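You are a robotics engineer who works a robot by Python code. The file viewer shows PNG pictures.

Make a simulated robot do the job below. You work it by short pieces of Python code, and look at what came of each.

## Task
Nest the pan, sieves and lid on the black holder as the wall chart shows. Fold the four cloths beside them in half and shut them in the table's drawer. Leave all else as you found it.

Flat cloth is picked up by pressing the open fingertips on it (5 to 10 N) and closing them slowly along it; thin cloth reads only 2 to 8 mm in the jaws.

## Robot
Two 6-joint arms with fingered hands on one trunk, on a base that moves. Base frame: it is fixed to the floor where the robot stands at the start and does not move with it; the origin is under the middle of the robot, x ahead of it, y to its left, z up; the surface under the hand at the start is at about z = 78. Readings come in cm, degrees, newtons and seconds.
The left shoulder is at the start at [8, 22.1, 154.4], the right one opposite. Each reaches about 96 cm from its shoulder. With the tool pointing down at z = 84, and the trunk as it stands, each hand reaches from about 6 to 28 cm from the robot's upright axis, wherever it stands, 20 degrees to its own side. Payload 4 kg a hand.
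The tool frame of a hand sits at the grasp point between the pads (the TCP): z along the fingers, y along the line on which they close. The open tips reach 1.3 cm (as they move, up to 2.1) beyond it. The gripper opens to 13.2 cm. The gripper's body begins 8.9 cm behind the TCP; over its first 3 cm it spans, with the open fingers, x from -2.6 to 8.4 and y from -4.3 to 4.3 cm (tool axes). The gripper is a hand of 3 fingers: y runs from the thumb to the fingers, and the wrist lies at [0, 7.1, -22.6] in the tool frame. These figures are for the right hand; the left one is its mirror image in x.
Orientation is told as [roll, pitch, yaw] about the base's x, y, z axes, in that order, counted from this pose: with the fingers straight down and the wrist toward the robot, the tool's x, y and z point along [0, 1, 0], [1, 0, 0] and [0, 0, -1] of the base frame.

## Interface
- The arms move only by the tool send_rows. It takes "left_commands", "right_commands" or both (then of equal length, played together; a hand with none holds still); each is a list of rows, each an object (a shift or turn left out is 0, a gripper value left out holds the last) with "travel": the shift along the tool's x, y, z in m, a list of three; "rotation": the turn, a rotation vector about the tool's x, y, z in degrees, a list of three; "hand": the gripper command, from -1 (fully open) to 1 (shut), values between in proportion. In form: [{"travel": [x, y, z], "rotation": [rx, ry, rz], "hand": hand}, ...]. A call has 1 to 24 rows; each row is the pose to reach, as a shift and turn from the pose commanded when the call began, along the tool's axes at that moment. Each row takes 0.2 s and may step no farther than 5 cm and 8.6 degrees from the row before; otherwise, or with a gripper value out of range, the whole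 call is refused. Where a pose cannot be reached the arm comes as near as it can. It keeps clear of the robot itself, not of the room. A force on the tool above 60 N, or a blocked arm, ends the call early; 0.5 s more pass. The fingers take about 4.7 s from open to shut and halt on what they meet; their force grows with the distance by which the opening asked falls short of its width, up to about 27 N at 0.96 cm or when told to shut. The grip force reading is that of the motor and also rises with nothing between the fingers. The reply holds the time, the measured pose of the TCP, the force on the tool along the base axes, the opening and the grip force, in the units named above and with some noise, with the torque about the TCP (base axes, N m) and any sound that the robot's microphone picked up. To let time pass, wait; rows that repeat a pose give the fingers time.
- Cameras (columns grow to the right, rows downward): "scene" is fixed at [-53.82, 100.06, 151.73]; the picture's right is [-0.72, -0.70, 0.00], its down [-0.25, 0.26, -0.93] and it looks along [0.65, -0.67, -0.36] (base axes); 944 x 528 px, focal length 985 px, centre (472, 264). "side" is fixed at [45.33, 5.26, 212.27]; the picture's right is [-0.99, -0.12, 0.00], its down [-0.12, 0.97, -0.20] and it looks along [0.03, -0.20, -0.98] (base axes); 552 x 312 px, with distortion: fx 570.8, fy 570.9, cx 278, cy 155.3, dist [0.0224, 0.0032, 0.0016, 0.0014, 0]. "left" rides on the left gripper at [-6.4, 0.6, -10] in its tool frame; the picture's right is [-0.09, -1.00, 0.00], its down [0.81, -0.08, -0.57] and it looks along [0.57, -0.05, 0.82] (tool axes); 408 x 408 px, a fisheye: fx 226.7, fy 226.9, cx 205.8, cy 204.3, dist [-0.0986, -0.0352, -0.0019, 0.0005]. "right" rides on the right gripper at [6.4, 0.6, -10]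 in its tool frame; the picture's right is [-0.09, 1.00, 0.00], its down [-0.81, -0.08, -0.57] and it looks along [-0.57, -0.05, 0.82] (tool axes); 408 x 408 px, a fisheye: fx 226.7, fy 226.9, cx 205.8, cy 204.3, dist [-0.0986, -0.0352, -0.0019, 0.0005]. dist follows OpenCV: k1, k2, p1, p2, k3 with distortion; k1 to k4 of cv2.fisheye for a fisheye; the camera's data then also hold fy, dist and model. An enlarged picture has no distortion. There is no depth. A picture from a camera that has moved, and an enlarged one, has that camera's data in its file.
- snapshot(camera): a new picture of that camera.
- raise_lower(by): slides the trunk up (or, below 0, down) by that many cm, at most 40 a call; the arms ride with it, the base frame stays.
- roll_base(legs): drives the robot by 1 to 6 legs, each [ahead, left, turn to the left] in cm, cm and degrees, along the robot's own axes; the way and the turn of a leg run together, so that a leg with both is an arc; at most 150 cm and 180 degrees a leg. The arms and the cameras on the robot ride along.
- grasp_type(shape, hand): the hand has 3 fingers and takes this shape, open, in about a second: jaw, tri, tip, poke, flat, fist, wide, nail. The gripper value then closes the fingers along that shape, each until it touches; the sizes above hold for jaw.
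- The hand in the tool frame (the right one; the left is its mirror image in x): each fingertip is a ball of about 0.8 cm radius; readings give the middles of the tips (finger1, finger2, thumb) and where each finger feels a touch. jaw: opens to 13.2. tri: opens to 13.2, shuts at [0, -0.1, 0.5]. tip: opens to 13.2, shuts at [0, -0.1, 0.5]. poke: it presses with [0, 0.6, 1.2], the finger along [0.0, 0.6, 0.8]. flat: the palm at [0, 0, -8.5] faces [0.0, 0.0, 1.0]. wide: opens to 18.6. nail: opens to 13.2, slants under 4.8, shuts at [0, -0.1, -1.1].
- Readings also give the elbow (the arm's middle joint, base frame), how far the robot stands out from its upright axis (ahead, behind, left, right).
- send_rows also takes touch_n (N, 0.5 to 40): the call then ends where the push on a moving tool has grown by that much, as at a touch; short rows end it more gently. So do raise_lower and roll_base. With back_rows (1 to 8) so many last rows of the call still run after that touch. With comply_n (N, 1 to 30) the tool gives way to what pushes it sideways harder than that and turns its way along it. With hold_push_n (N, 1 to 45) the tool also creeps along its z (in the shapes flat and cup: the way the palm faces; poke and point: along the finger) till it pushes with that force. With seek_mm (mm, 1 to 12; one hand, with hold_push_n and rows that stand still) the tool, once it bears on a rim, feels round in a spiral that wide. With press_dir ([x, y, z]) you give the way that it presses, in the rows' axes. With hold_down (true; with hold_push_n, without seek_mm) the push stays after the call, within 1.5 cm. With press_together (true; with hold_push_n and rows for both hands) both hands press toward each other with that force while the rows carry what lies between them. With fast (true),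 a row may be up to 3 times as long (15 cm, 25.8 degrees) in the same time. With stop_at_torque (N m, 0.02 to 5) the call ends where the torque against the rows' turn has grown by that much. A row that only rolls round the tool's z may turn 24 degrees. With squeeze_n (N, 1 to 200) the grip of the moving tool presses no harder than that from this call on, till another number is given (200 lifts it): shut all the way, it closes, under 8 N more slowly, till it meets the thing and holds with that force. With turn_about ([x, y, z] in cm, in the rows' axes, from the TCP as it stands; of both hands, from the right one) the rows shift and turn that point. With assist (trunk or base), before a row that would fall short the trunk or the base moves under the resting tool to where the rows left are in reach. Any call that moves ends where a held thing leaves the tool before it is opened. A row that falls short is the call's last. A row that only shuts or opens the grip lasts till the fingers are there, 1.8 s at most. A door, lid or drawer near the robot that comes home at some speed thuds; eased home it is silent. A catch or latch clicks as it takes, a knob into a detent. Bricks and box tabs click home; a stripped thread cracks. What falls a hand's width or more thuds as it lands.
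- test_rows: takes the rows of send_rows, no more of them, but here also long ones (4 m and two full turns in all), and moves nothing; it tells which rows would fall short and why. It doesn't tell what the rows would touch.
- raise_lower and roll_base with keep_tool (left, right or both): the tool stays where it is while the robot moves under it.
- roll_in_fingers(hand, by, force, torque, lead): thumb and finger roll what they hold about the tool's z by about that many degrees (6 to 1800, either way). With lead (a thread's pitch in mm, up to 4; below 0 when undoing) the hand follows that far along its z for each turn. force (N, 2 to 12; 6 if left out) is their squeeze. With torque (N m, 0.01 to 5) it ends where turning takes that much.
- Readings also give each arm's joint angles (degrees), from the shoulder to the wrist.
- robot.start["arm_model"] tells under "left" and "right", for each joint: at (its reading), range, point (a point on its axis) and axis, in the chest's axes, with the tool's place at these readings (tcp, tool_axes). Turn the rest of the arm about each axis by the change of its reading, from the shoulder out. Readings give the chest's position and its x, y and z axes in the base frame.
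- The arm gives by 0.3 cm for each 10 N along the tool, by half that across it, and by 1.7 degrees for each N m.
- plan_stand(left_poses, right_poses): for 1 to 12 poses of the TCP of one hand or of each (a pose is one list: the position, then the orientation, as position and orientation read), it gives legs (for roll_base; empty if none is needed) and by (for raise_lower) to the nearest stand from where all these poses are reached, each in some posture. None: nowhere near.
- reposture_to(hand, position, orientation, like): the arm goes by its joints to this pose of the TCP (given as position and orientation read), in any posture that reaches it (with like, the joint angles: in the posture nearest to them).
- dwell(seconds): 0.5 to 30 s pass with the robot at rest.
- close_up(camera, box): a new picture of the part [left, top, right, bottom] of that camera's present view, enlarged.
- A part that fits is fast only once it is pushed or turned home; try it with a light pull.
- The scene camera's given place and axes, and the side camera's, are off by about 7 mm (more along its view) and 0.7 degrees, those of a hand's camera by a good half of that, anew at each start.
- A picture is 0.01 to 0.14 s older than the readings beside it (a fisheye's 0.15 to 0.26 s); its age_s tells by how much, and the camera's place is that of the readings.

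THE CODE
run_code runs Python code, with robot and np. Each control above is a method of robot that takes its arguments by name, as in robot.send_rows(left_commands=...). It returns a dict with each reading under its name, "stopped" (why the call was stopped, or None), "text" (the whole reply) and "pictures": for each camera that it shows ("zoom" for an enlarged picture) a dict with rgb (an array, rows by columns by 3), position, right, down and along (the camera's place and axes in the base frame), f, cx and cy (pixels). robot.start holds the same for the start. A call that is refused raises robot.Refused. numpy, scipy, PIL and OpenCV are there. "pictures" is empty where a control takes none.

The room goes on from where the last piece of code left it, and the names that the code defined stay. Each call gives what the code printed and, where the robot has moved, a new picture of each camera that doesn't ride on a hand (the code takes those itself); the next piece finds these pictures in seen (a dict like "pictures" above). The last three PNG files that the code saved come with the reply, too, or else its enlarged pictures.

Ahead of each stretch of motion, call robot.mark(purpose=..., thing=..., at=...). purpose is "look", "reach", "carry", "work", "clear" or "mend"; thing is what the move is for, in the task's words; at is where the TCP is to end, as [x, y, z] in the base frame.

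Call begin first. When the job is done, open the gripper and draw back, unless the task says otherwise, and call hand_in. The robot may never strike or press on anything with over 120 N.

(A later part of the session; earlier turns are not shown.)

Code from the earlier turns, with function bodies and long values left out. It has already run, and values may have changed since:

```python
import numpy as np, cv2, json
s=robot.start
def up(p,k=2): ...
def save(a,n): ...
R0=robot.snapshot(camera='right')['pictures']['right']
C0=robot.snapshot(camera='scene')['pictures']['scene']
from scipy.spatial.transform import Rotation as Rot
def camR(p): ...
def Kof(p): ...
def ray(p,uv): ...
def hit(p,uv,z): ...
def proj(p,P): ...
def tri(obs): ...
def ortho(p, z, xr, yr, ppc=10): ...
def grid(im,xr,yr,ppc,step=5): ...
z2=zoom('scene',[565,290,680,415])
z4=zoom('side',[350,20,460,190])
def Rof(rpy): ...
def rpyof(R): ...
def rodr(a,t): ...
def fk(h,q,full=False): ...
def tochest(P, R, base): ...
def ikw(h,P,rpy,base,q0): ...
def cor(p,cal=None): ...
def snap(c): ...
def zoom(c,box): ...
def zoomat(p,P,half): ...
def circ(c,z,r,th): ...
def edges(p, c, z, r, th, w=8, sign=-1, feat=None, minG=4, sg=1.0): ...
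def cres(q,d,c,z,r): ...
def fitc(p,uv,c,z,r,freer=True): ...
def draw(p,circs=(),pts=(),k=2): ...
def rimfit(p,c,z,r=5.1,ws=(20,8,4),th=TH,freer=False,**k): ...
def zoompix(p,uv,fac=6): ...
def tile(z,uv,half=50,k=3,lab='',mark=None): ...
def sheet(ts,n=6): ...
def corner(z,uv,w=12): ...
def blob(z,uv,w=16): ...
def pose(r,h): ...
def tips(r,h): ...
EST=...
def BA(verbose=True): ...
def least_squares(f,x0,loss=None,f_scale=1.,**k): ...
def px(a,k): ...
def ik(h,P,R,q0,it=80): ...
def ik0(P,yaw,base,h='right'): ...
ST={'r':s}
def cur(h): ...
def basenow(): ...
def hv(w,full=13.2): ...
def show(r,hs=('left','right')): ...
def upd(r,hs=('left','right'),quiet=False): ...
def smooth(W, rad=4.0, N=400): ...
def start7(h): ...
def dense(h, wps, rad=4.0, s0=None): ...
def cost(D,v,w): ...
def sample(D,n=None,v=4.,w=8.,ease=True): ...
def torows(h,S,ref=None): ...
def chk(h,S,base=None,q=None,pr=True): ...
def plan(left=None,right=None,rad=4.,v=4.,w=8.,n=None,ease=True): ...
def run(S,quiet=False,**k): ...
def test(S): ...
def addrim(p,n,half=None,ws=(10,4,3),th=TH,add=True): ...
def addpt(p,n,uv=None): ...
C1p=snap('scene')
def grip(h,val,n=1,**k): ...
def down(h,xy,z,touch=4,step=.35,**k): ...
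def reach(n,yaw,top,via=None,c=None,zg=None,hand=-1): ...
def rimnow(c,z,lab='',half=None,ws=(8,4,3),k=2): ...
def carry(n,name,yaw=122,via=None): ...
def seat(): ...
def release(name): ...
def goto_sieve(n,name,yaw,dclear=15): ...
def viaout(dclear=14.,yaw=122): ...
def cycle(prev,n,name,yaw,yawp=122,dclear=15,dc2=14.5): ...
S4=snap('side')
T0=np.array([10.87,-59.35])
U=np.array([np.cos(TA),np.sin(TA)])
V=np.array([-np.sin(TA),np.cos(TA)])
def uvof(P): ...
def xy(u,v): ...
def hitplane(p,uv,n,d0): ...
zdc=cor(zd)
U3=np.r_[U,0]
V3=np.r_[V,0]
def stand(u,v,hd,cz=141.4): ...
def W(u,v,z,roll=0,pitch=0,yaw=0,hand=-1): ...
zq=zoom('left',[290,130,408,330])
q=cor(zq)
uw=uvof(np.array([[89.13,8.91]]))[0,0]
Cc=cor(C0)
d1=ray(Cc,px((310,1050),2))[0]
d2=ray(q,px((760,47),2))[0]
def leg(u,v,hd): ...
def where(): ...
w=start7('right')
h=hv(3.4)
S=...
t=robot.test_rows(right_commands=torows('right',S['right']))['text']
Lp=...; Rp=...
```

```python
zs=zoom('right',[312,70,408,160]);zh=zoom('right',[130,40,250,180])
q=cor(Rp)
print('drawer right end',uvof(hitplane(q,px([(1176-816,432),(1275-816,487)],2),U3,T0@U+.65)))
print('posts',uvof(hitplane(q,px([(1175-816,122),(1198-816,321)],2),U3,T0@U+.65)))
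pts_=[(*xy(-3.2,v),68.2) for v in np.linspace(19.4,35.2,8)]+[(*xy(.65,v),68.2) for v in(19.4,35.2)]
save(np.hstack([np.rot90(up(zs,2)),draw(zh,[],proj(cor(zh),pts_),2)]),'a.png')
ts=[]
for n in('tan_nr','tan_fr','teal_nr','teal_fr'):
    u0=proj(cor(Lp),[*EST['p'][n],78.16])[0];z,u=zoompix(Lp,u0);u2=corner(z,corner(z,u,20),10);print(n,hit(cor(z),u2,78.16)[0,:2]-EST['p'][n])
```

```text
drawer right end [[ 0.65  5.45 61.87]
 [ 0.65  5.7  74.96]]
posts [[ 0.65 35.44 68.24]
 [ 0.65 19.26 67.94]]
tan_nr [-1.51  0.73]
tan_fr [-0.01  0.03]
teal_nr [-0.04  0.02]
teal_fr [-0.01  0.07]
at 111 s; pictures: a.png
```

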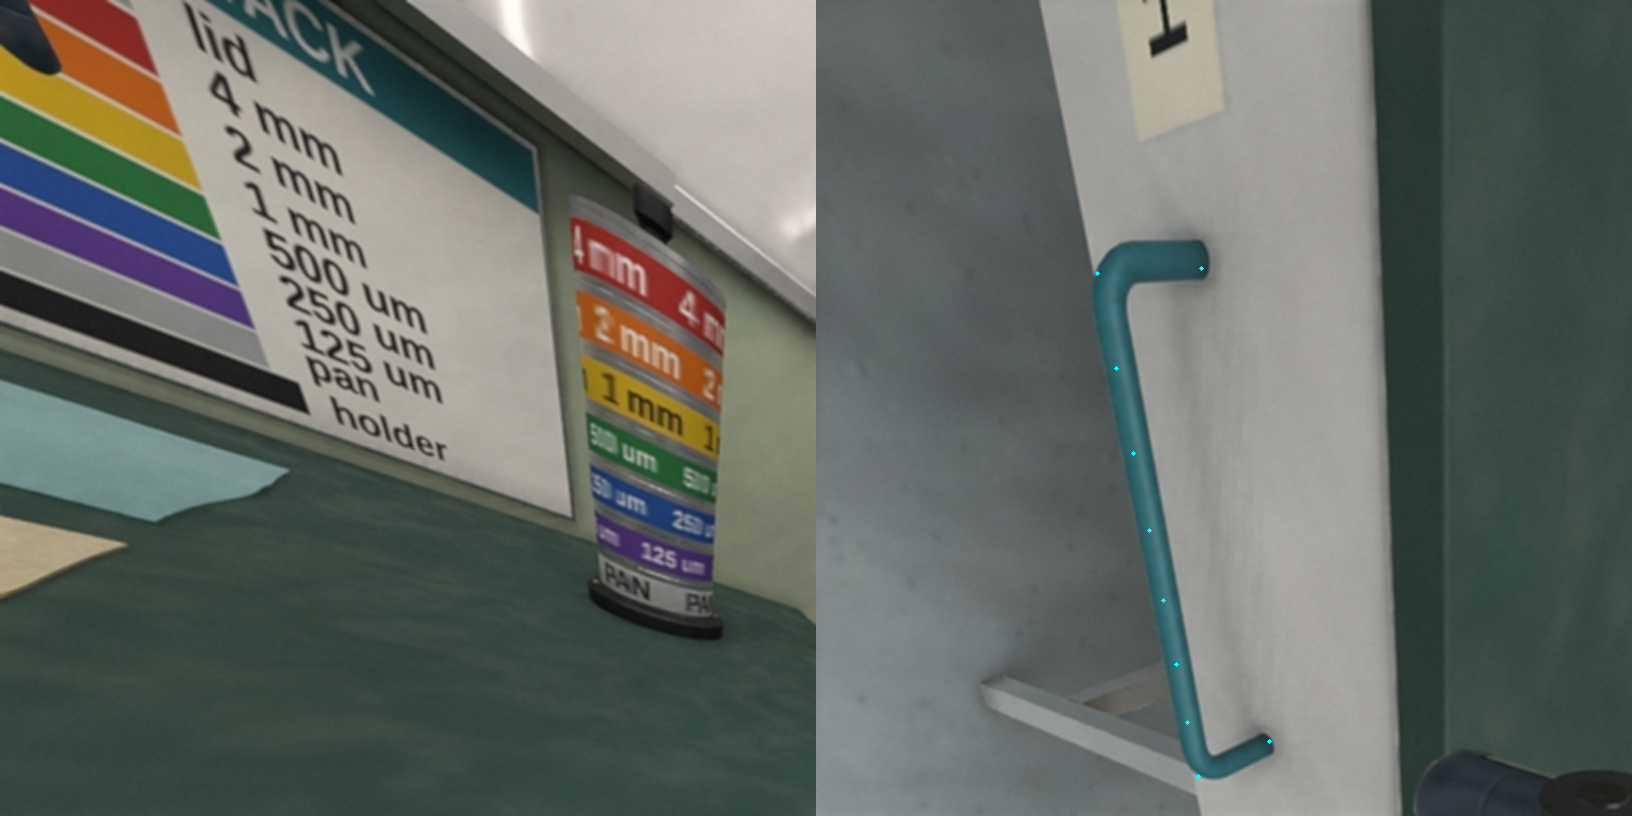

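```python
pt=-50;dzv=np.array([np.sin(np.radians(50)),-np.cos(np.radians(50))]);ub,zb_=-3.15,68.15
def onbar(d,hand): return W(ub+d*dzv[0],27.3,zb_+d*dzv[1],0,pt,0,hand)
S=plan(right=[onbar(-6.5,hv(3.4)),onbar(.4,hv(3.4))],v=3,rad=3);chk('right',S['right'])
r=run(S);where()
Rp=snap('right');save(up(Rp),'a.png')
```

```text
right margins [19, 24, 28, 33, 38, 42, 46, 49, 50] [ 15.  -6.   0.  75.  10. -65. -70.]
t 113.9 stop=None
 r [10.4, -31.95, 67.88] [-0.4, -49.8, -4.6] F[-2.2, 3.0, 0.1] T[-0.4, -0.26, -0.32] w3.52 g0.0 q[15, -7, 0, 76, 10, -65, -69] 
  chest [1.28, 16.54, 141.43] [1.1, 16.57, -55.1] ["right joints allow a turn about the tool's z of: [270.0, -60.0]"]
base uv [-16.28  74.79] hd -50.1 | L [27.16 51.38 96.02] R [-2.83 27.26 67.88]
at 114 s; pictures: scene, side, a.png
```

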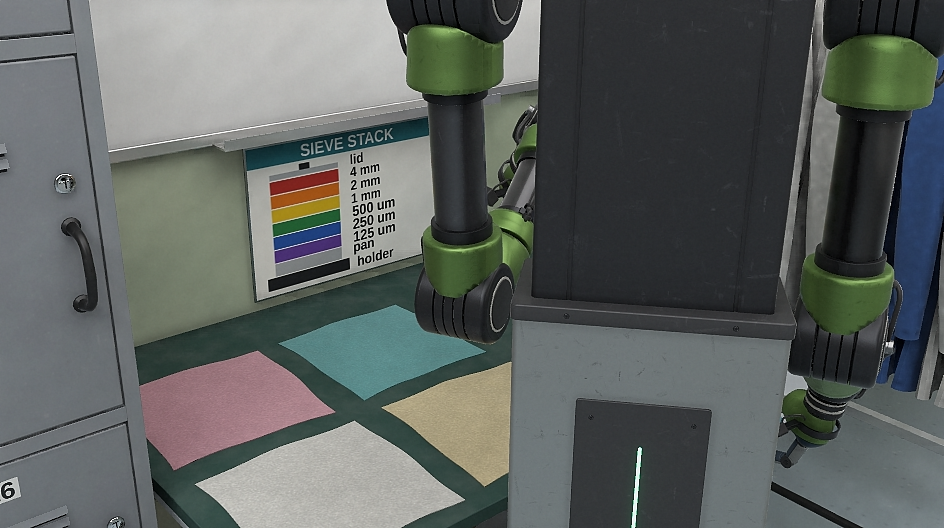

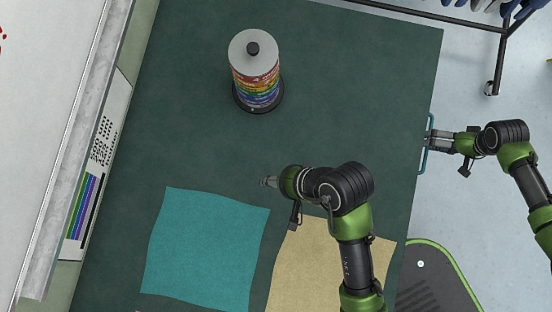

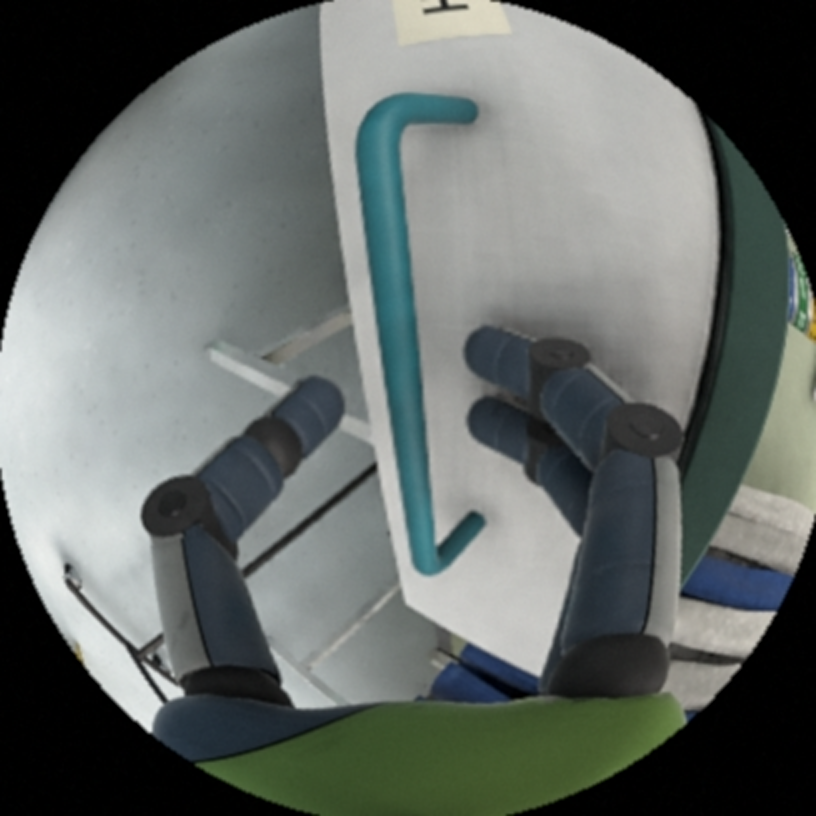

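```python
r=grip('right',1,squeeze_n=25)
print(r.get('right_touch'))
robot.mark(purpose='work',thing='drawer',at=[float(x) for x in (*xy(-31,27.3),67.9)])
w=start7('right');S=np.tile(w,(14,1));d=np.linspace(0,28,15)[1:];S[:,:2]-=d[:,None]*U
r=run({'right':S},touch_n=20,comply_n=8);where()
Rp=snap('right');save(up(Rp),'a.png')
```

```text
t 116.4 stop=None
 r [10.51, -31.91, 67.57] [-0.3, -49.8, -4.7] F[1.2, 1.8, -3.6] T[-0.38, -0.15, -0.32] w0.00 g25.0 q[15, -7, 0, 75, 10, -64, -69] 
  chest [1.34, 16.42, 141.42] [1.11, 16.57, -55.1] ['left_mean force: [-0.12, 0.14, -0.1]', 'right_mean force: [-1.15, 2.8, -0.12]', 'right_touch: [[0.95, 0.22, -0.22], [-0.93, 0.24, -0.12], [0.05, -0.23, -0.25]]', "right joints allow a turn about the tool's z of: [270.0, -60.0]"]
  tips [[1.23, 0.19, 0.33], [-1.2, 0.29, 0.26], [0.02, -0.46, 0.23]]
[[0.95, 0.22, -0.22], [-0.93, 0.24, -0.12], [0.05, -0.23, -0.25]]
t 128.1 stop=None
 r [-17.34, -29.4, 67.53] [-0.1, -50.0, -4.8] F[1.9, 5.3, -1.3] T[-0.37, -0.12, -0.34] w0.00 g24.9 q[70, -4, 0, 73, 9, -73, -123] 
  chest [1.22, 16.5, 141.43] [1.1, 16.57, -55.1] ['right_touch: [-, -, [0.01, -0.19, -0.13]]', "right joints allow a turn about the tool's z of: [100.0, -40.0]"]
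base uv [-16.28  74.79] hd -50.1 | L [27.12 51.33 96.03] R [-30.69  27.4   67.53]
at 128 s; pictures: scene, side, a.png
```

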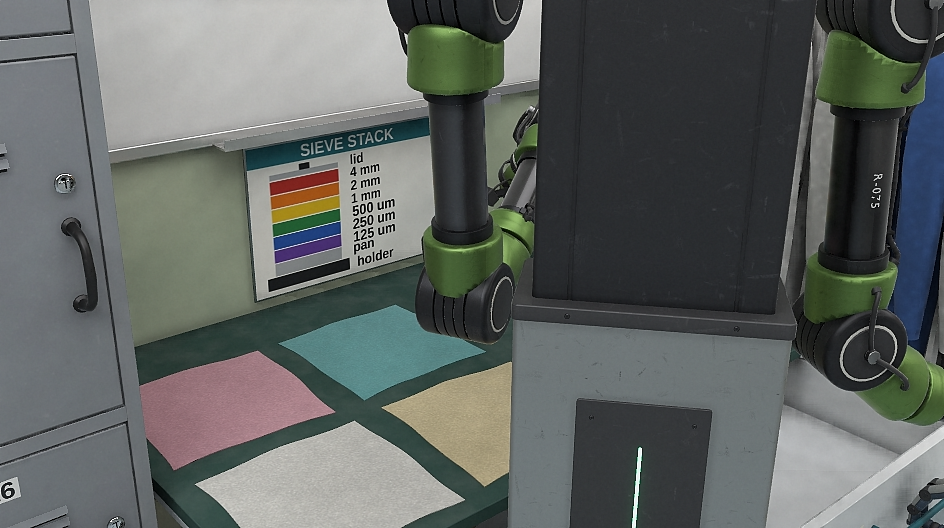

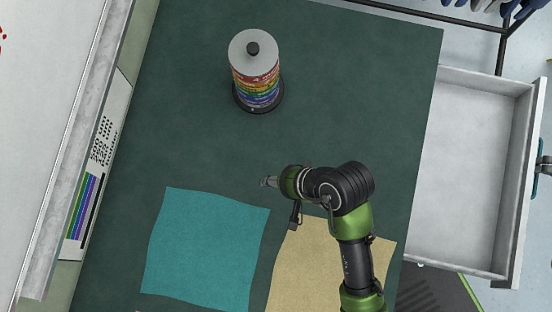

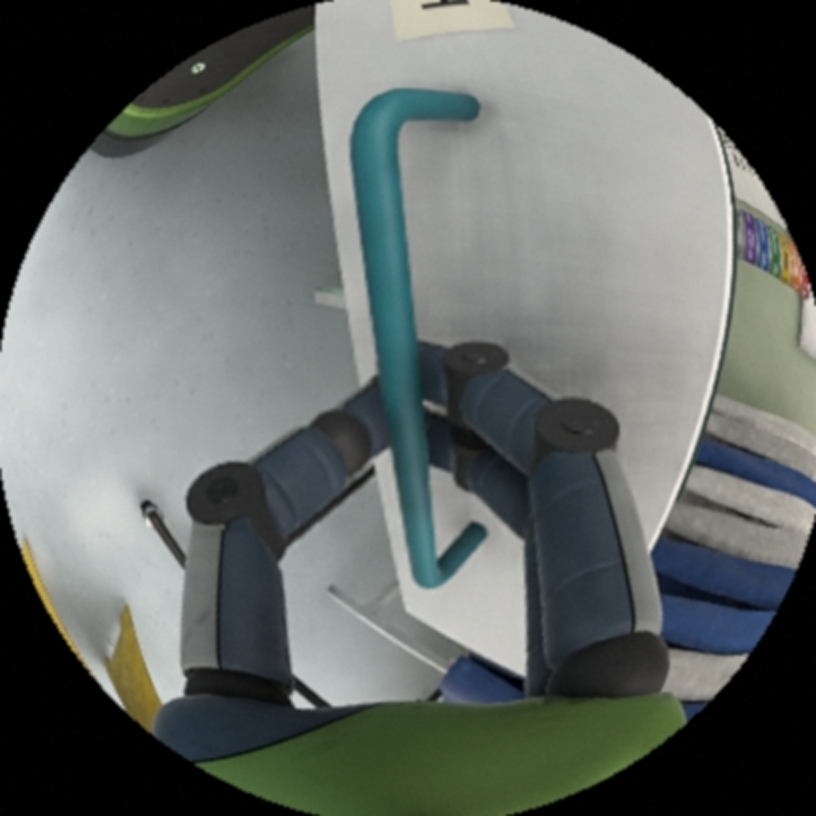

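```python
robot.mark(purpose='work',thing='drawer',at=[float(x) for x in (*xy(-39,27.3),67.6)])
w=start7('right');S=np.tile(w,(12,1));d=np.linspace(0,8.4,13)[1:];S[:,:2]-=d[:,None]*U
r=run({'right':S},touch_n=10,comply_n=8);where()
S5=snap('side');zD=zoom('side',[385,50,552,312]);save(up(zD,3),'a.png')
zE=zoom('scene',[760,340,944,528]);save(up(zE,2),'b.png')
```

```text
t 132.0 stop=None
 r [-25.68, -28.66, 67.51] [-0.1, -50.1, -4.9] F[1.8, 6.7, -1.4] T[-0.43, -0.19, -0.36] w0.00 g25.7 q[81, 3, 0, 64, 8, -74, -134] 
  chest [1.17, 16.5, 141.43] [1.1, 16.58, -55.1] ['right_touch: [-, -, [-0.04, -0.23, -0.22]]', "right joints allow a turn about the tool's z of: [70.0, -30.0]"]
base uv [-16.29  74.8 ] hd -50.1 | L [27.09 51.32 96.03] R [-39.06  27.42  67.51]
at 132 s; pictures: scene, side, a.png, b.png
```

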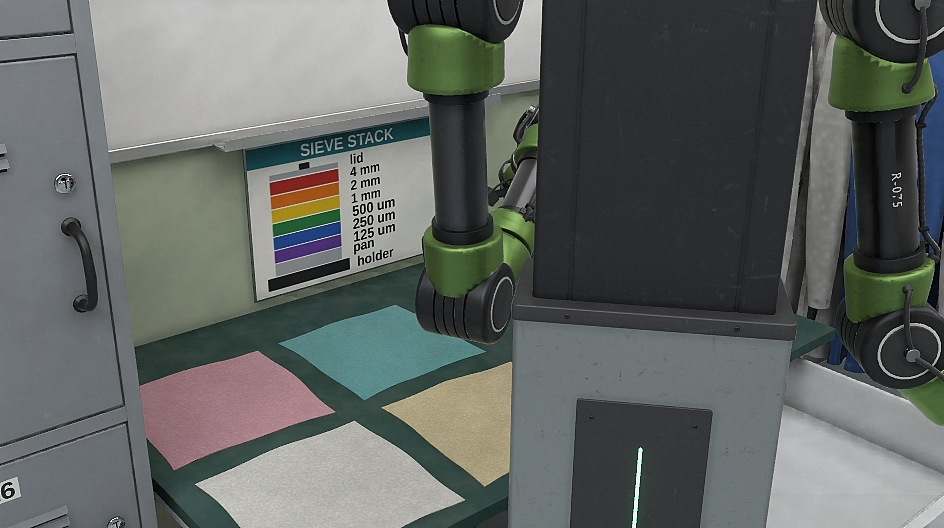

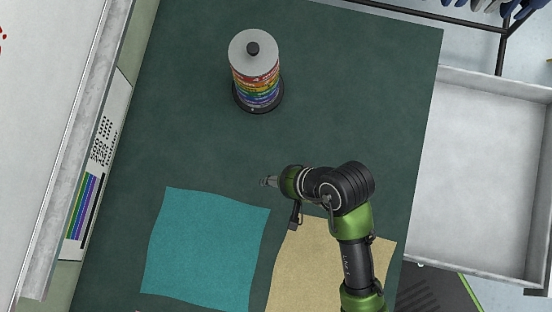

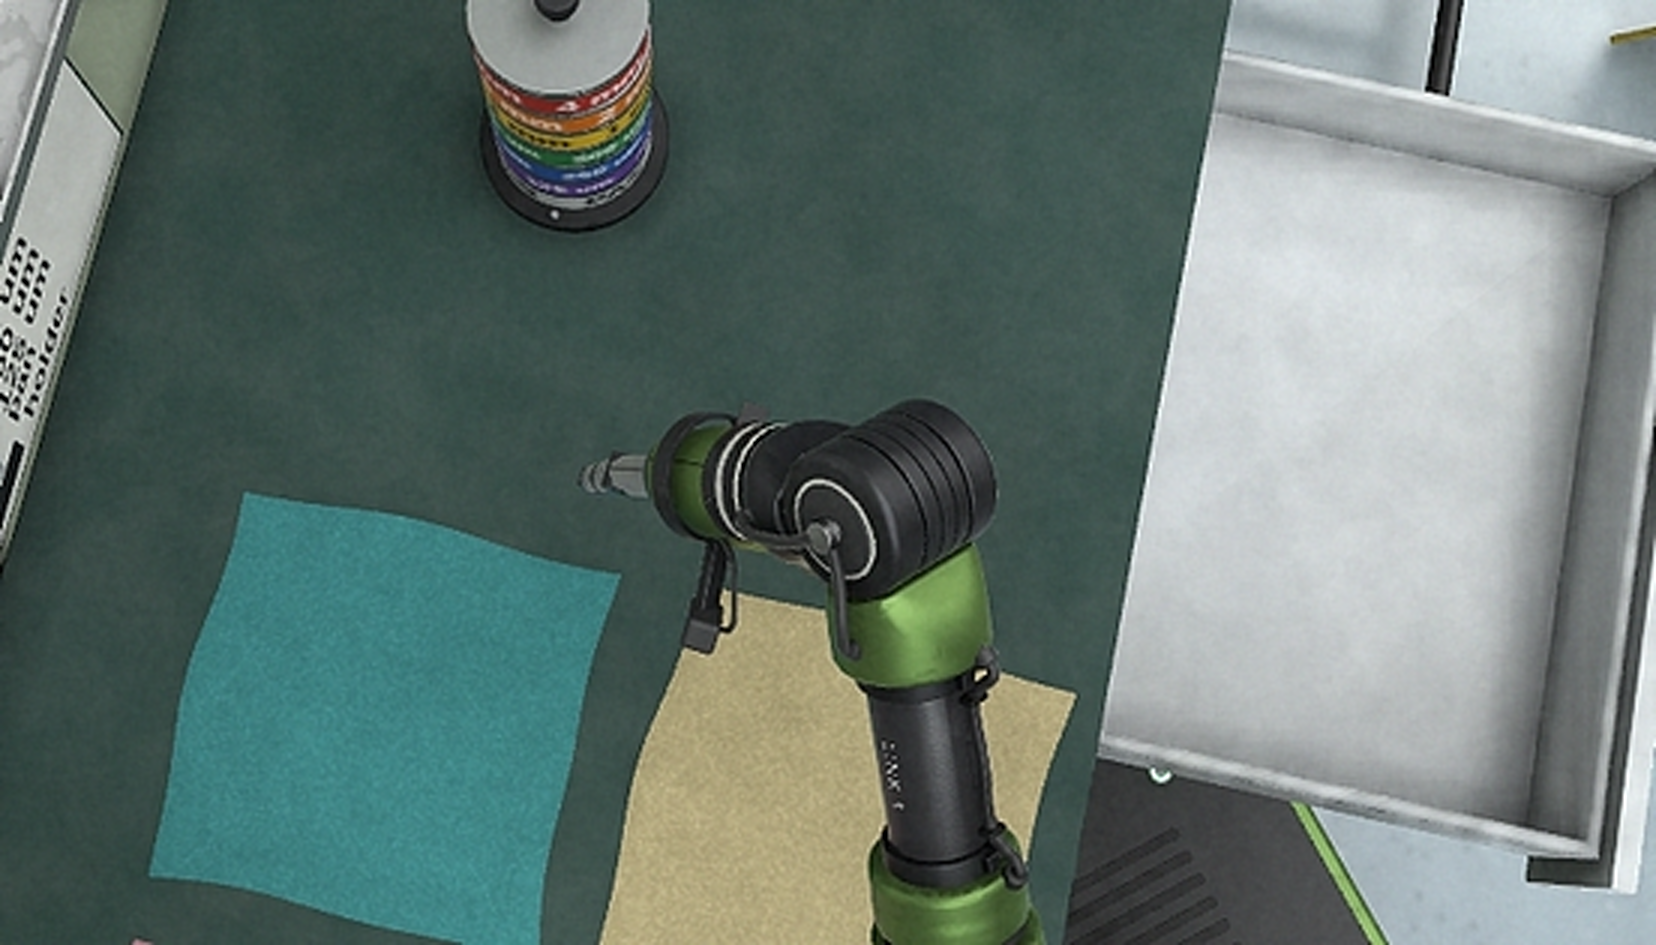

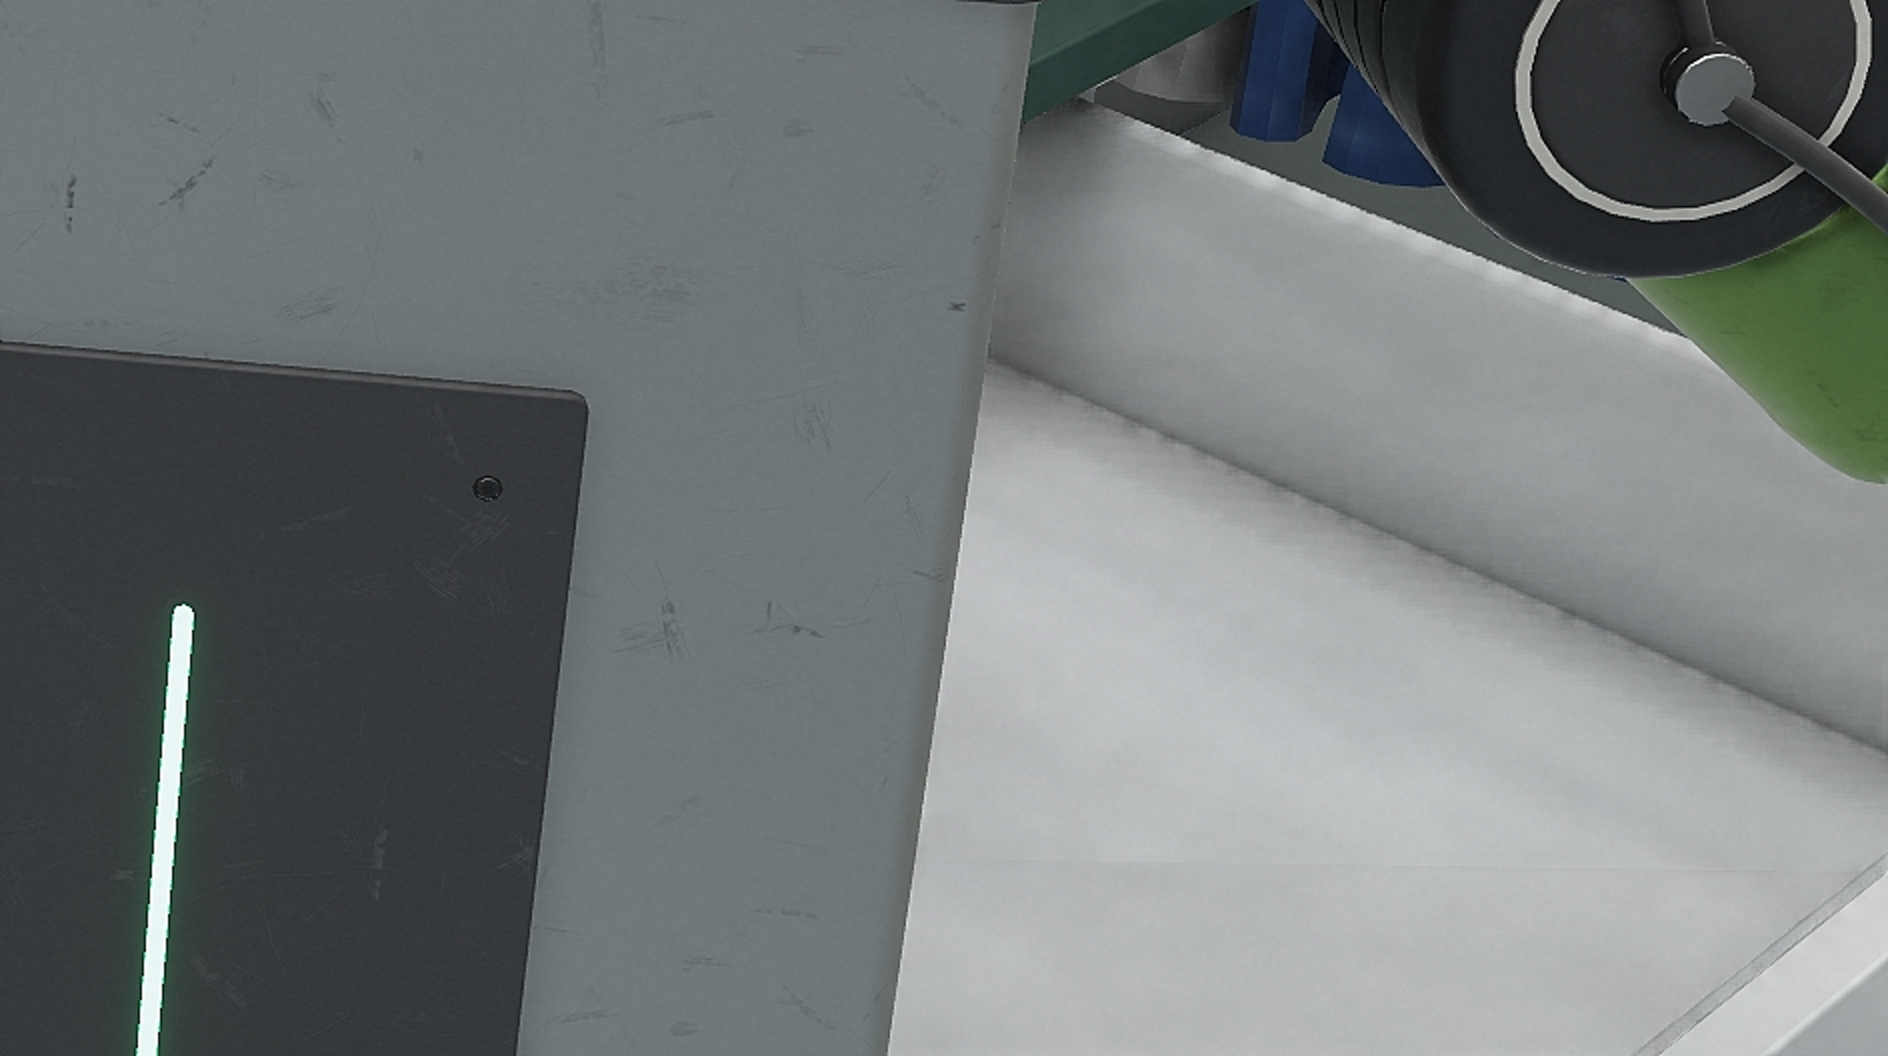

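```python
a=cor(zD);b=cor(zE)
def line_u(obs):
    # a line along U: solve (v,z) from rays
    A=[];B=[]
    for q,uv in obs:
        for d in ray(q,uv):
            n=np.cross(d,U3);n/=np.linalg.norm(n);A.append([n@V3,n[2]]);B.append(n@(q['position']-np.r_[T0,0]))
    return np.linalg.lstsq(np.array(A),np.array(B),rcond=None)[0]
fl=line_u([(a,px([(1225,114),(1608,196)],3)),(b,px([(995,361),(1880,752)],2))]);print('right wall floor v,z',fl)
tp=line_u([(a,px([(1235,53),(1640,138)],3)),(b,px([(1150,127),(1680,337)],2))]);print('right wall top outer v,z',tp)
print('floor corners',uvof(hit(a,px([(1610,197),(1530,822),(1106,733)],3),fl[1])))
print('top',uvof(hit(a,px([(1597,856),(1582,841),(1102,757)],3),tp[1])), uvof(hit(a,px([(1610,890),(1634,893)],3),75.2)))
```

```text
right wall floor v,z [ 8.59 64.54]
right wall top outer v,z [ 7.68 74.02]
floor corners [[-33.21   8.67  64.54]
 [-33.41  55.48  64.54]
 [ -3.13  55.84  64.54]]
top [[-34.02  57.47  74.02]
 [-32.93  56.72  74.02]
 [ -1.08  58.18  74.02]] [[-34.58  59.52  75.2 ]
 [-36.13  59.37  75.2 ]]
at 132 s; pictures: none, as the robot has not moved
```

```python
# hand profile in tool frame
Pl,Rl=pose(s,'left');q=cor(z2)
def toolpts(q,P,R,uv,x0=0): 
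    X=hitplane(q,uv,R[:,0],P@R[:,0]+x0);return ((X-P)@R)[:,1:].round(1).tolist()
print('left open, thumb side outline',toolpts(q,Pl,Rl,px([(398,735),(368,590),(366,480),(275,290),(300,190),(270,90),(180,300),(80,275)],1.5)))
Pr,Rr=np.array([-17.34,-29.4,67.53]),Rof([-0.1,-50.0,-4.8]);q=cor(Rp)
print('closed thumb PIP',toolpts(q,Pr,Rr,px([(222,492),(188,495)],2),.9),'DIP',toolpts(q,Pr,Rr,px([(335,440)],2),.5),'finger PIP',toolpts(q,Pr,Rr,px([(578,422),(620,425)],2),2.1),'DIP',toolpts(q,Pr,Rr,px([(477,357)],2),2.1))
def orthoT(p,z,ur,vr,ppc=10):
    us=np.arange(ur[1],ur[0],-1/ppc)-.5/ppc; vs=np.arange(vr[1],vr[0],-1/ppc)-.5/ppc
    A,B=np.meshgrid(us,vs,indexing='ij');P=np.c_[T0+A.reshape(-1,1)*U+B.reshape(-1,1)*V,np.full(A.size,z)]
    q=cor(p);uv=proj(q,P).astype(np.float32);D=P-q['position']
    uv[(D@q['along'])/np.linalg.norm(D,axis=1)<.55]=-10
    return cv2.remap(p['rgb'],uv[:,0].reshape(A.shape),uv[:,1].reshape(A.shape),cv2.INTER_CUBIC)
ur=(-2,62);vr=(48,114)
o1=orthoT(C1p,78.16,ur,vr,12);zq['cam']='left';o2=orthoT(zq,78.16,ur,vr,12)
save(np.hstack([grid(o1,ur,vr,12),grid(o2,ur,vr,12)]),'a.png')
```

```text
left open, thumb side outline [[-8.9, 0.4], [-7.8, -3.0], [-7.6, -5.8], [-4.6, -9.6], [-5.2, -12.4], [-4.2, -14.6], [-1.8, -8.4], [1.3, -8.0]]
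closed thumb PIP [[-3.8, -4.1], [-4.8, -4.2]] DIP [[-1.5, -2.0]] finger PIP [[3.5, -4.2], [4.3, -4.4]] DIP [[2.0, -1.5]]
at 132 s; pictures: a.png
```

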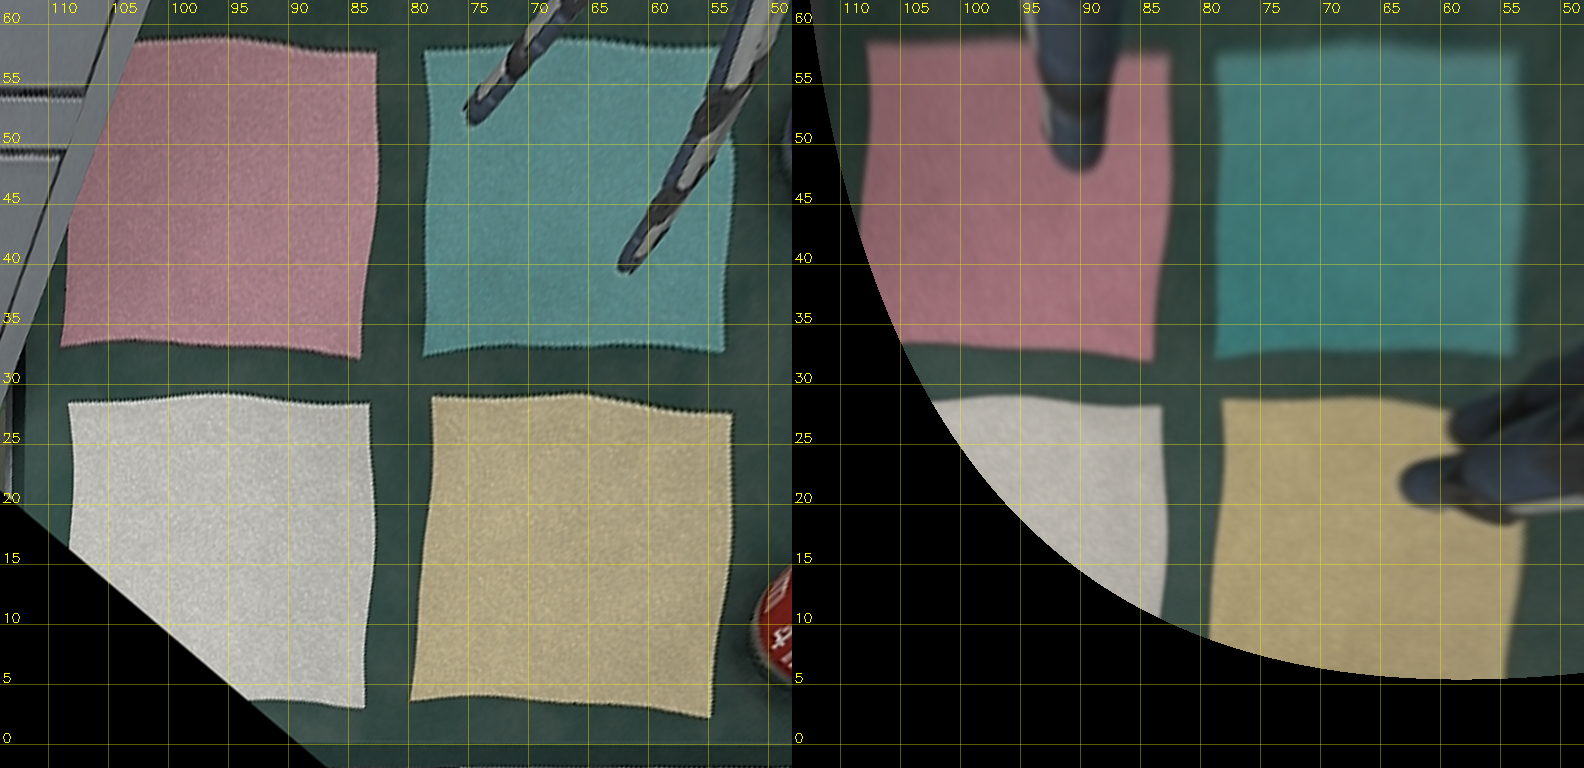

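```python
q=cor(zh);print('near right leg foot',uvof(hit(q,px([(985-816,682),(981-816,693)],2),0)))
q=cor(Rp);print('foot',uvof(hit(q,px([(316,297)],2),0)))
print('far leg',uvof(hit(zdc,px([(252,1010),(315,1050),(372,1020)],2),0)))
x,y,h=ST['r']['robot x, y, heading'];Rb=Rot.from_euler('z',h,degrees=True).as_matrix()
print('base outline rel',((hit(cor(S5),[(408,239),(422,238),(438,245),(456,269),(482,311)],24)-[x,y,0])@Rb).round(1).tolist())
PIN={'tan':((15.0,55.9),(16.3,75.9)),'teal':((45.2,55.7),(45.1,75.7)),'white':((15.6,85.5),(15.85,105.5)),'pink':((44.85,85.35),(45.8,105.35))}
def pyaw(n): (a,b),(c,d)=PIN[n];return -np.degrees(np.arctan2(c-a,d-b))
def ikW(h,w,base):
    sg=1 if h=='right' else -1
    return ikw(h,w[:3],w[3:6],base,np.array([-10*sg,15,0,60,0,-100,10.*sg]))
def both(n,st,z=79.3,pitch=0,du=0):
    o=[]
    for h,(u,v) in zip(('right','left'),PIN[n]):
        q,e,m=ikW(h,W(u+du,v,z,0,pitch,pyaw(n)),st);o.append(m if e<.1 else -99)
    return o
for n,sts in [('tan',[(-25,75,0),(-25,75,-12),(-20,75,-14),(-16,75,-16)]),('teal',[(-3,75,0),(-3,75,-10),(0,75,-10)]),('white',[(-25,80,0),(-25,80,15),(-30,88,10),(-20,77,20)]),('pink',[(-3,77,0),(-3,76,10),(0,77,5)])]:
    for st in sts:
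        print(n,st,' '.join('%d:%4d%4d |'%(cz,*both(n,stand(*st,cz))) for cz in (141,145,148,151,154,157)))
```

```text
near right leg foot [[16.5   4.39  0.  ]
 [15.63  3.37  0.  ]]
foot [[15.95  3.08  0.  ]]
far leg [[69.02  3.64  0.  ]
 [66.14  3.56  0.  ]
 [66.07  0.99 -0.  ]]
base outline rel [[23.3, -13.9, 24.0], [21.5, -18.2, 24.0], [17.2, -21.6, 24.0], [8.0, -22.9, 24.0], [-7.0, -23.4, 24.0]]
tan (-25, 75, 0) 141: -17 -11 | 145: -11  -4 | 148:  -5   0 | 151:   0   6 | 154:   5  14 | 157:  12  20 |
tan (-25, 75, -12) 141: -16 -13 | 145:  -9  -6 | 148:  -3  -1 | 151:   2   3 | 154:   9   9 | 157:  18  16 |
tan (-20, 75, -14) 141: -17 -12 | 145: -10  -6 | 148:  -5  -1 | 151:   0   3 | 154:   6   8 | 157:  13  14 |
tan (-16, 75, -16) 141: -18 -11 | 145: -11  -5 | 148:  -6   0 | 151:   0   4 | 154:   4   9 | 157:  11  14 |
teal (-3, 75, 0) 141: -14  -7 | 145:  -7   0 | 148:  -1   7 | 151:   5  17 | 154:  13 -99 | 157: -99 -99 |
teal (-3, 75, -10) 141: -11 -10 | 145:  -3  -3 | 148:   3   2 | 151:  12   8 | 154: -99  17 | 157: -99 -99 |
teal (0, 75, -10) 141: -13 -11 | 145:  -6  -4 | 148:   0   0 | 151:   6   6 | 154:  16  13 | 157: -99  23 |
white (-25, 80, 0) 141:  -5 -17 | 145:   0 -11 | 148:   6  -5 | 151:  12   0 | 154:  21   5 | 157: -99  12 |
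white (-25, 80, 15) 141:  -8 -15 | 145:  -2  -8 | 148:   2  -2 | 151:   8   3 | 154:  14  11 | 157:  21  19 |
white (-30, 88, 10) 141: -12 -13 | 145:  -5  -5 | 148:   0   0 | 151:   5   8 | 154:  12  19 | 157:  21 -99 |
white (-20, 77, 20) 141:  -5 -16 | 145:   0  -9 | 148:   5  -4 | 151:   9   1 | 154:  15   8 | 157:  21  16 |
pink (-3, 77, 0) 141:   1 -13 | 145:  10  -6 | 148: -99   0 | 151: -99   6 | 154: -99  16 | 157: -99 -99 |
pink (-3, 76, 10) 141:  -2 -10 | 145:   5  -2 | 148:  12   5 | 151:  20  16 | 154: -99 -99 | 157: -99 -99 |
pink (0, 77, 5) 141:  -2 -14 | 145:   4  -7 | 148:  10  -1 | 151:  19   5 | 154: -99  13 | 157: -99 -99 |
at 132 s; pictures: none, as the robot has not moved
```

```python
CZ=152.
def score(n,st):
    o=[]
    for h,(u,v) in zip(('right','left'),PIN[n]):
        q,e,m=ikW(h,W(u,v,79.3,0,0,pyaw(n)),stand(*st,CZ));o+=[115+q[5] if e<.1 else -99,q[3]]
    return o
for n,us,vs,hs in [('tan',(-24,-28,-32),(77,),(-8,-12,-16)),('teal',(-2,-4),(74,),(-6,-10,-14)),('white',(-22,-26,-30),(80,),(10,15,20)),('pink',(-2,-4),(78,80),(5,10))]:
    for u in us:
        print(n,' | '.join('%s %s'%((u,v,h_),np.round(score(n,(u,v,h_))).astype(int).tolist()) for v in vs for h_ in hs))
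# drawer
for vb,vt,z in [(62,11.5,75.5),(62,24.5,66),(70,32,66),(78,46.5,66),(78,34,76)]:
    print(vb,vt,z,[np.round(ikW(h,W(-17+du,vt,z,0,-28,-90),stand(-17,vb,-90,CZ))[0]).astype(int).tolist() for h,du in(('right',-10),('left',10))])
```

```text
tan (-24, 77, -8) [2, 63, 7, 60] | (-24, 77, -12) [3, 59, 7, 64] | (-24, 77, -16) [5, 55, 6, 67]
tan (-28, 77, -8) [5, 53, 10, 50] | (-28, 77, -12) [7, 47, 8, 55] | (-28, 77, -16) [10, 41, 7, 59]
tan (-32, 77, -8) [11, 37, 15, 35] | (-32, 77, -12) [16, 27, 12, 43] | (-32, 77, -16) [-99, 15, 9, 49]
teal (-2, 74, -6) [10, 39, 12, 43] | (-2, 74, -10) [14, 30, 10, 49] | (-2, 74, -14) [-99, 12, 8, 54]
teal (-4, 74, -6) [16, 27, 15, 34] | (-4, 74, -10) [-99, 15, 12, 42] | (-4, 74, -14) [-99, 16, 10, 48]
white (-22, 80, 10) [11, 62, 2, 64] | (-22, 80, 15) [10, 67, 3, 59] | (-22, 80, 20) [9, 71, 5, 53]
white (-26, 80, 10) [12, 53, 5, 54] | (-26, 80, 15) [10, 59, 7, 47] | (-26, 80, 20) [9, 64, 11, 38]
white (-30, 80, 10) [15, 41, 10, 39] | (-30, 80, 15) [12, 49, 16, 26] | (-30, 80, 20) [10, 55, -99, 17]
pink (-2, 78, 5) [-99, 12, 11, 39] | (-2, 78, 10) [20, 31, 16, 26] | (-2, 80, 5) [23, 23, 10, 39] | (-2, 80, 10) [17, 37, 16, 27]
pink (-4, 78, 5) [-99, 16, 16, 26] | (-4, 78, 10) [-99, 12, -99, 19] | (-4, 80, 5) [-99, 16, 16, 27] | (-4, 80, 10) [21, 26, -99, 18]
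62 11.5 75.5 [[-17, 10, 0, 57, 4, -78, 16], [-18, 10, 0, 56, 4, -78, 17]]
62 24.5 66 [[-25, 2, 0, 47, 6, -60, 22], [-26, 2, 0, 47, 6, -60, 22]]
70 32 66 [[-25, 2, 0, 46, 6, -60, 21], [-26, 3, 0, 46, 6, -60, 22]]
78 46.5 66 [[-32, -7, 0, 56, 7, -60, 27], [-33, -7, 0, 56, 7, -60, 28]]
78 34 76 [[-20, -1, 0, 71, 4, -81, 19], [-21, -1, 0, 71, 4, -81, 20]]
at 132 s; pictures: none, as the robot has not moved
```

```python
STA={'tan':(-30,77,-11),'teal':(-2,74,-8),'white':(-28,80,14),'pink':(-1,79,8)}
w=start7('right')
robot.mark(purpose='clear',thing='drawer handle',at=[float(w[0]-3),float(w[1]),81.])
grip('right',hv(3.2))
w=start7('right');p=w.copy();p[:2]-=U*3.5*dzv[0];p[2]-=3.5*dzv[1]
r=run(plan(right=[p],v=2.));
upd(robot.raise_lower(by=10.6))
m=xy(15.6,66);robot.mark(purpose='reach',thing='tan cloth',at=[float(m[0]),float(m[1]),79.3])
upd(robot.roll_base(legs=[leg(*STA['tan'])]));where()
def pinpose(n,h,z,pitch=0,hand=None,du=0):
    u,v=PIN[n][0 if h=='right' else 1];return W(u+du,v,z,0,pitch,pyaw(n),hv(5.5) if hand is None else hand)
print(start7('left'),start7('right'))
```

```text
t 134.2 stop=None
 r [-25.64, -28.63, 67.54] [-0.2, -50.0, -4.8] F[-1.1, 2.5, -0.3] T[-0.32, -0.16, -0.29] w3.10 g0.1 q[81, 3, 0, 64, 8, -74, -134] 
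  chest [1.18, 16.54, 141.43] [1.1, 16.58, -55.1] ['left_mean force: [-0.07, 0.13, 0.06]', 'right_mean force: [-0.77, 2.75, -0.79]', "right joints allow a turn about the tool's z of: [70.0, -30.0]"]
  tips [[1.19, 2.42, 0.48], [-1.18, 2.36, 0.49], [-0.02, -2.52, 0.4]]
t 135.3 stop=None
 r [-28.54, -28.49, 69.99] [-0.2, -49.9, -4.8] F[-1.1, 3.0, -0.3] T[-0.35, -0.17, -0.32] w3.14 g0.0 q[84, 4, 0, 67, 7, -79, -136] 
  chest [1.17, 16.53, 141.43] [1.1, 16.57, -55.1] ["right joints allow a turn about the tool's z of: [80.0, -30.0]"]
t 137.1 stop=None
 l [42.25, -10.56, 106.52] [-0.1, -0.2, 169.9] F[0.1, -0.2, -0.2] T[0.04, 0.02, 0.0] w13.18 g0.0 q[-15, -1, 0, 123, -34, -98, -132]
 r [-28.54, -28.43, 80.51] [-0.2, -50.0, -4.8] F[-1.3, 2.9, 0.7] T[-0.35, -0.1, -0.32] w3.14 g0.0 q[84, 5, 0, 67, 7, -78, -136] 
  chest [1.16, 16.54, 152.01] [1.1, 16.58, -55.1] []
t 139.5 stop=None
 l [36.95, 24.55, 106.58] [-0.1, -0.2, -151.2] F[0.0, -0.2, 0.2] T[0.01, 0.01, 0.01] w13.18 g0.1 q[-15, -1, 0, 123, -34, -98, -132]
 r [-6.98, -33.83, 80.62] [-0.1, -49.9, 34.0] F[-3.2, 1.8, 0.9] T[-0.28, -0.32, -0.38] w3.14 g0.0 q[84, 4, 0, 67, 7, -79, -136] 
  chest [-12.05, 19.84, 151.99] [-12.04, 19.94, -15.9] []
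base uv [-29.67  77.02] hd -10.9 | L [ 18.74  85.84 106.58] R [-19.99  23.88  80.62]
[  36.95   24.55  106.58   -0.1    -0.2  -151.2    -1.  ] [ -6.98 -33.83  80.62  -0.1  -49.9   34.     0.52]
at 139 s; pictures: scene, side
```

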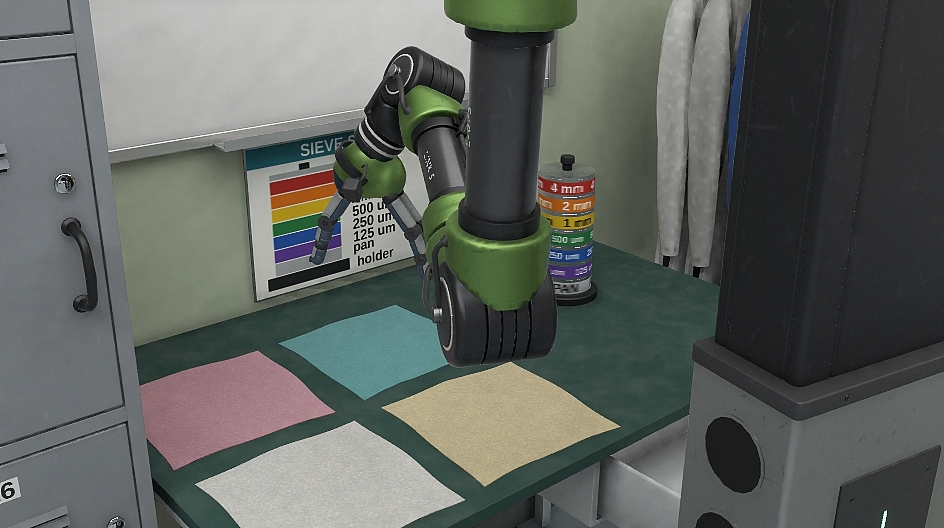

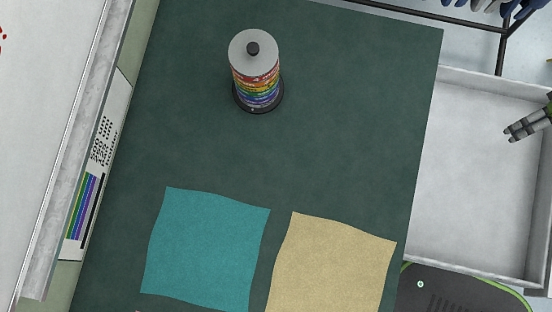

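```python
n='tan';h5=hv(5.5)
S=plan(left=[W(18,84,92,0,-8,-88,-.45),W(16.5,78,84,0,-12,-22,h5),pinpose(n,'left',80.2)],
       right=[W(-8,35,85.5,0,-42,27,h5),W(13,54,85,0,-17,0,h5),pinpose(n,'right',80.2)],rad=[6,3],v=4,w=8)
for h in S: chk(h,S[h])
print(len(S['left']));t=robot.test_rows(**{h+'_commands':torows(h,x) for h,x in S.items()})['text'];print(t)
```

```text
left margins [16, 14, 12, 10, 8, 6, 4, 3, 1, 0, -1, -2, -2, -1, 0, 2, 3, 5, 6, 8] [ -17.   19.    0.   52.   16. -107.   24.]
right margins [24, 27, 31, 34, 33, 33, 33, 32, 30, 27, 23, 20, 16, 12, 9, 7, 5, 4, 5, 7] [ -13.   23.    0.   46.    4. -108.    5.]
20
left hand would fall short: row 11, 12, 13, 14 (row 11: joint 5 at its end (1 is at the shoulder); short by 0.5 cm and 4.0 degrees; another posture of the arm reaches the last pose; with assist the robot looks for a place from which the rows are in reach)
left fingertips at the last pose, as now bent (base frame): [[40.7, 12.6, 79.8], [41.1, 15.0, 79.8], [26.2, 16.0, 79.9]]
right fingertips at the last pose, as now bent (base frame): [[33.1, -4.1, 79.8], [32.8, -6.5, 79.8], [28.1, -4.6, 79.9]]
at 139 s; pictures: scene, side
```

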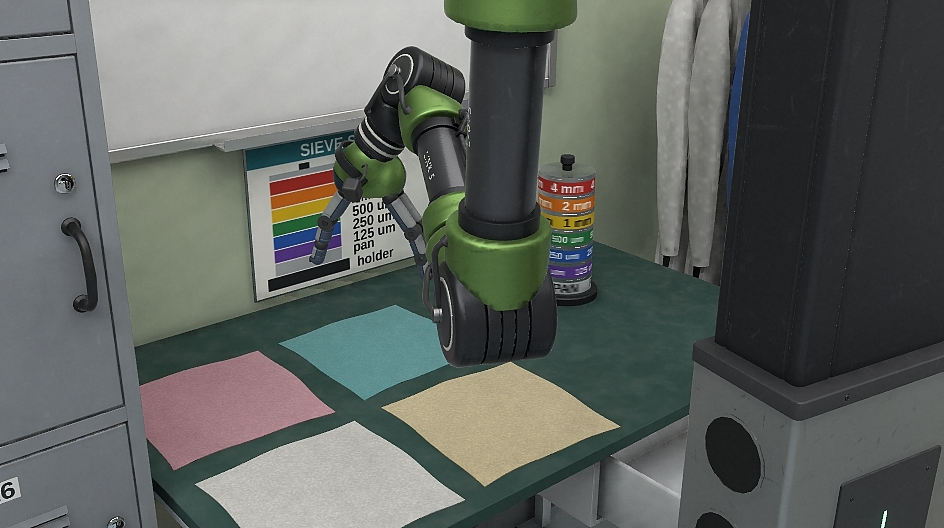

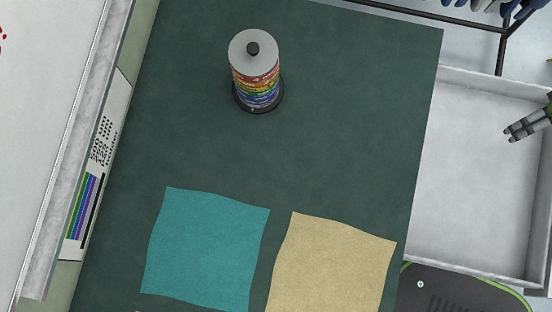

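```python
S=plan(left=[W(18.5,85,88,0,-9,-95,-.45),W(17,79,84,0,-19,-25,h5),pinpose(n,'left',80.2)],
       right=[W(-8,35,85.5,0,-42,27,h5),W(13,53.5,84.5,0,-20,0,h5),pinpose(n,'right',80.2)],rad=[6,3],v=4,w=8)
for h in S: chk(h,S[h])
def ok(S):
    t=robot.test_rows(**{h+'_commands':torows(h,x[:24]) for h,x in S.items()})['text'];print(t.split('\n')[0] if 'fall short' not in t else t);return 'fall short' not in t
def hands(name='a.png',k=2):
    a,b=snap('left'),snap('right');save(np.hstack([up(a,k),up(b,k)]),name);return a,b
if ok(S):
    r=run(S);where();hands()
    save(up(zoomat(C0,[*xy(15.6,66),84],(150,84)),1.6),'b.png')
```

```text
left margins [17, 16, 15, 14, 14, 13, 12, 10, 9, 8, 7, 6, 6, 6, 6, 7, 6, 6, 7, 8] [ -17.   19.    0.   52.   16. -107.   24.]
right margins [24, 27, 31, 34, 33, 33, 33, 32, 30, 28, 24, 21, 17, 14, 12, 9, 6, 5, 6, 7] [ -13.   23.    0.   46.    4. -108.    5.]
every row is in reach
t 144.2 stop=None
 l [33.56, 14.93, 80.22] [-0.2, -0.1, -8.9] F[-0.1, -0.2, 0.3] T[0.03, -0.01, 0.01] w5.57 g0.1 q[-17, 18, 0, 54, 16, -108, 24]
 r [30.57, -4.89, 80.33] [-0.1, -0.3, -8.8] F[-0.4, 0.0, 0.1] T[-0.01, -0.07, -0.01] w5.41 g0.0 q[-13, 22, 0, 48, 4, -109, 6] 
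  chest [-12.0, 19.92, 151.99] [-12.05, 19.94, -15.9] ["left joints allow a turn about the tool's z of: [200.0, -140.0]", "right joints allow a turn about the tool's z of: [170.0, -180.0]"]
base uv [-29.68  77.02] hd -10.9 | L [16.2  75.96 80.22] R [14.93 55.96 80.33]
at 144 s; pictures: scene, side, a.png, b.png
```

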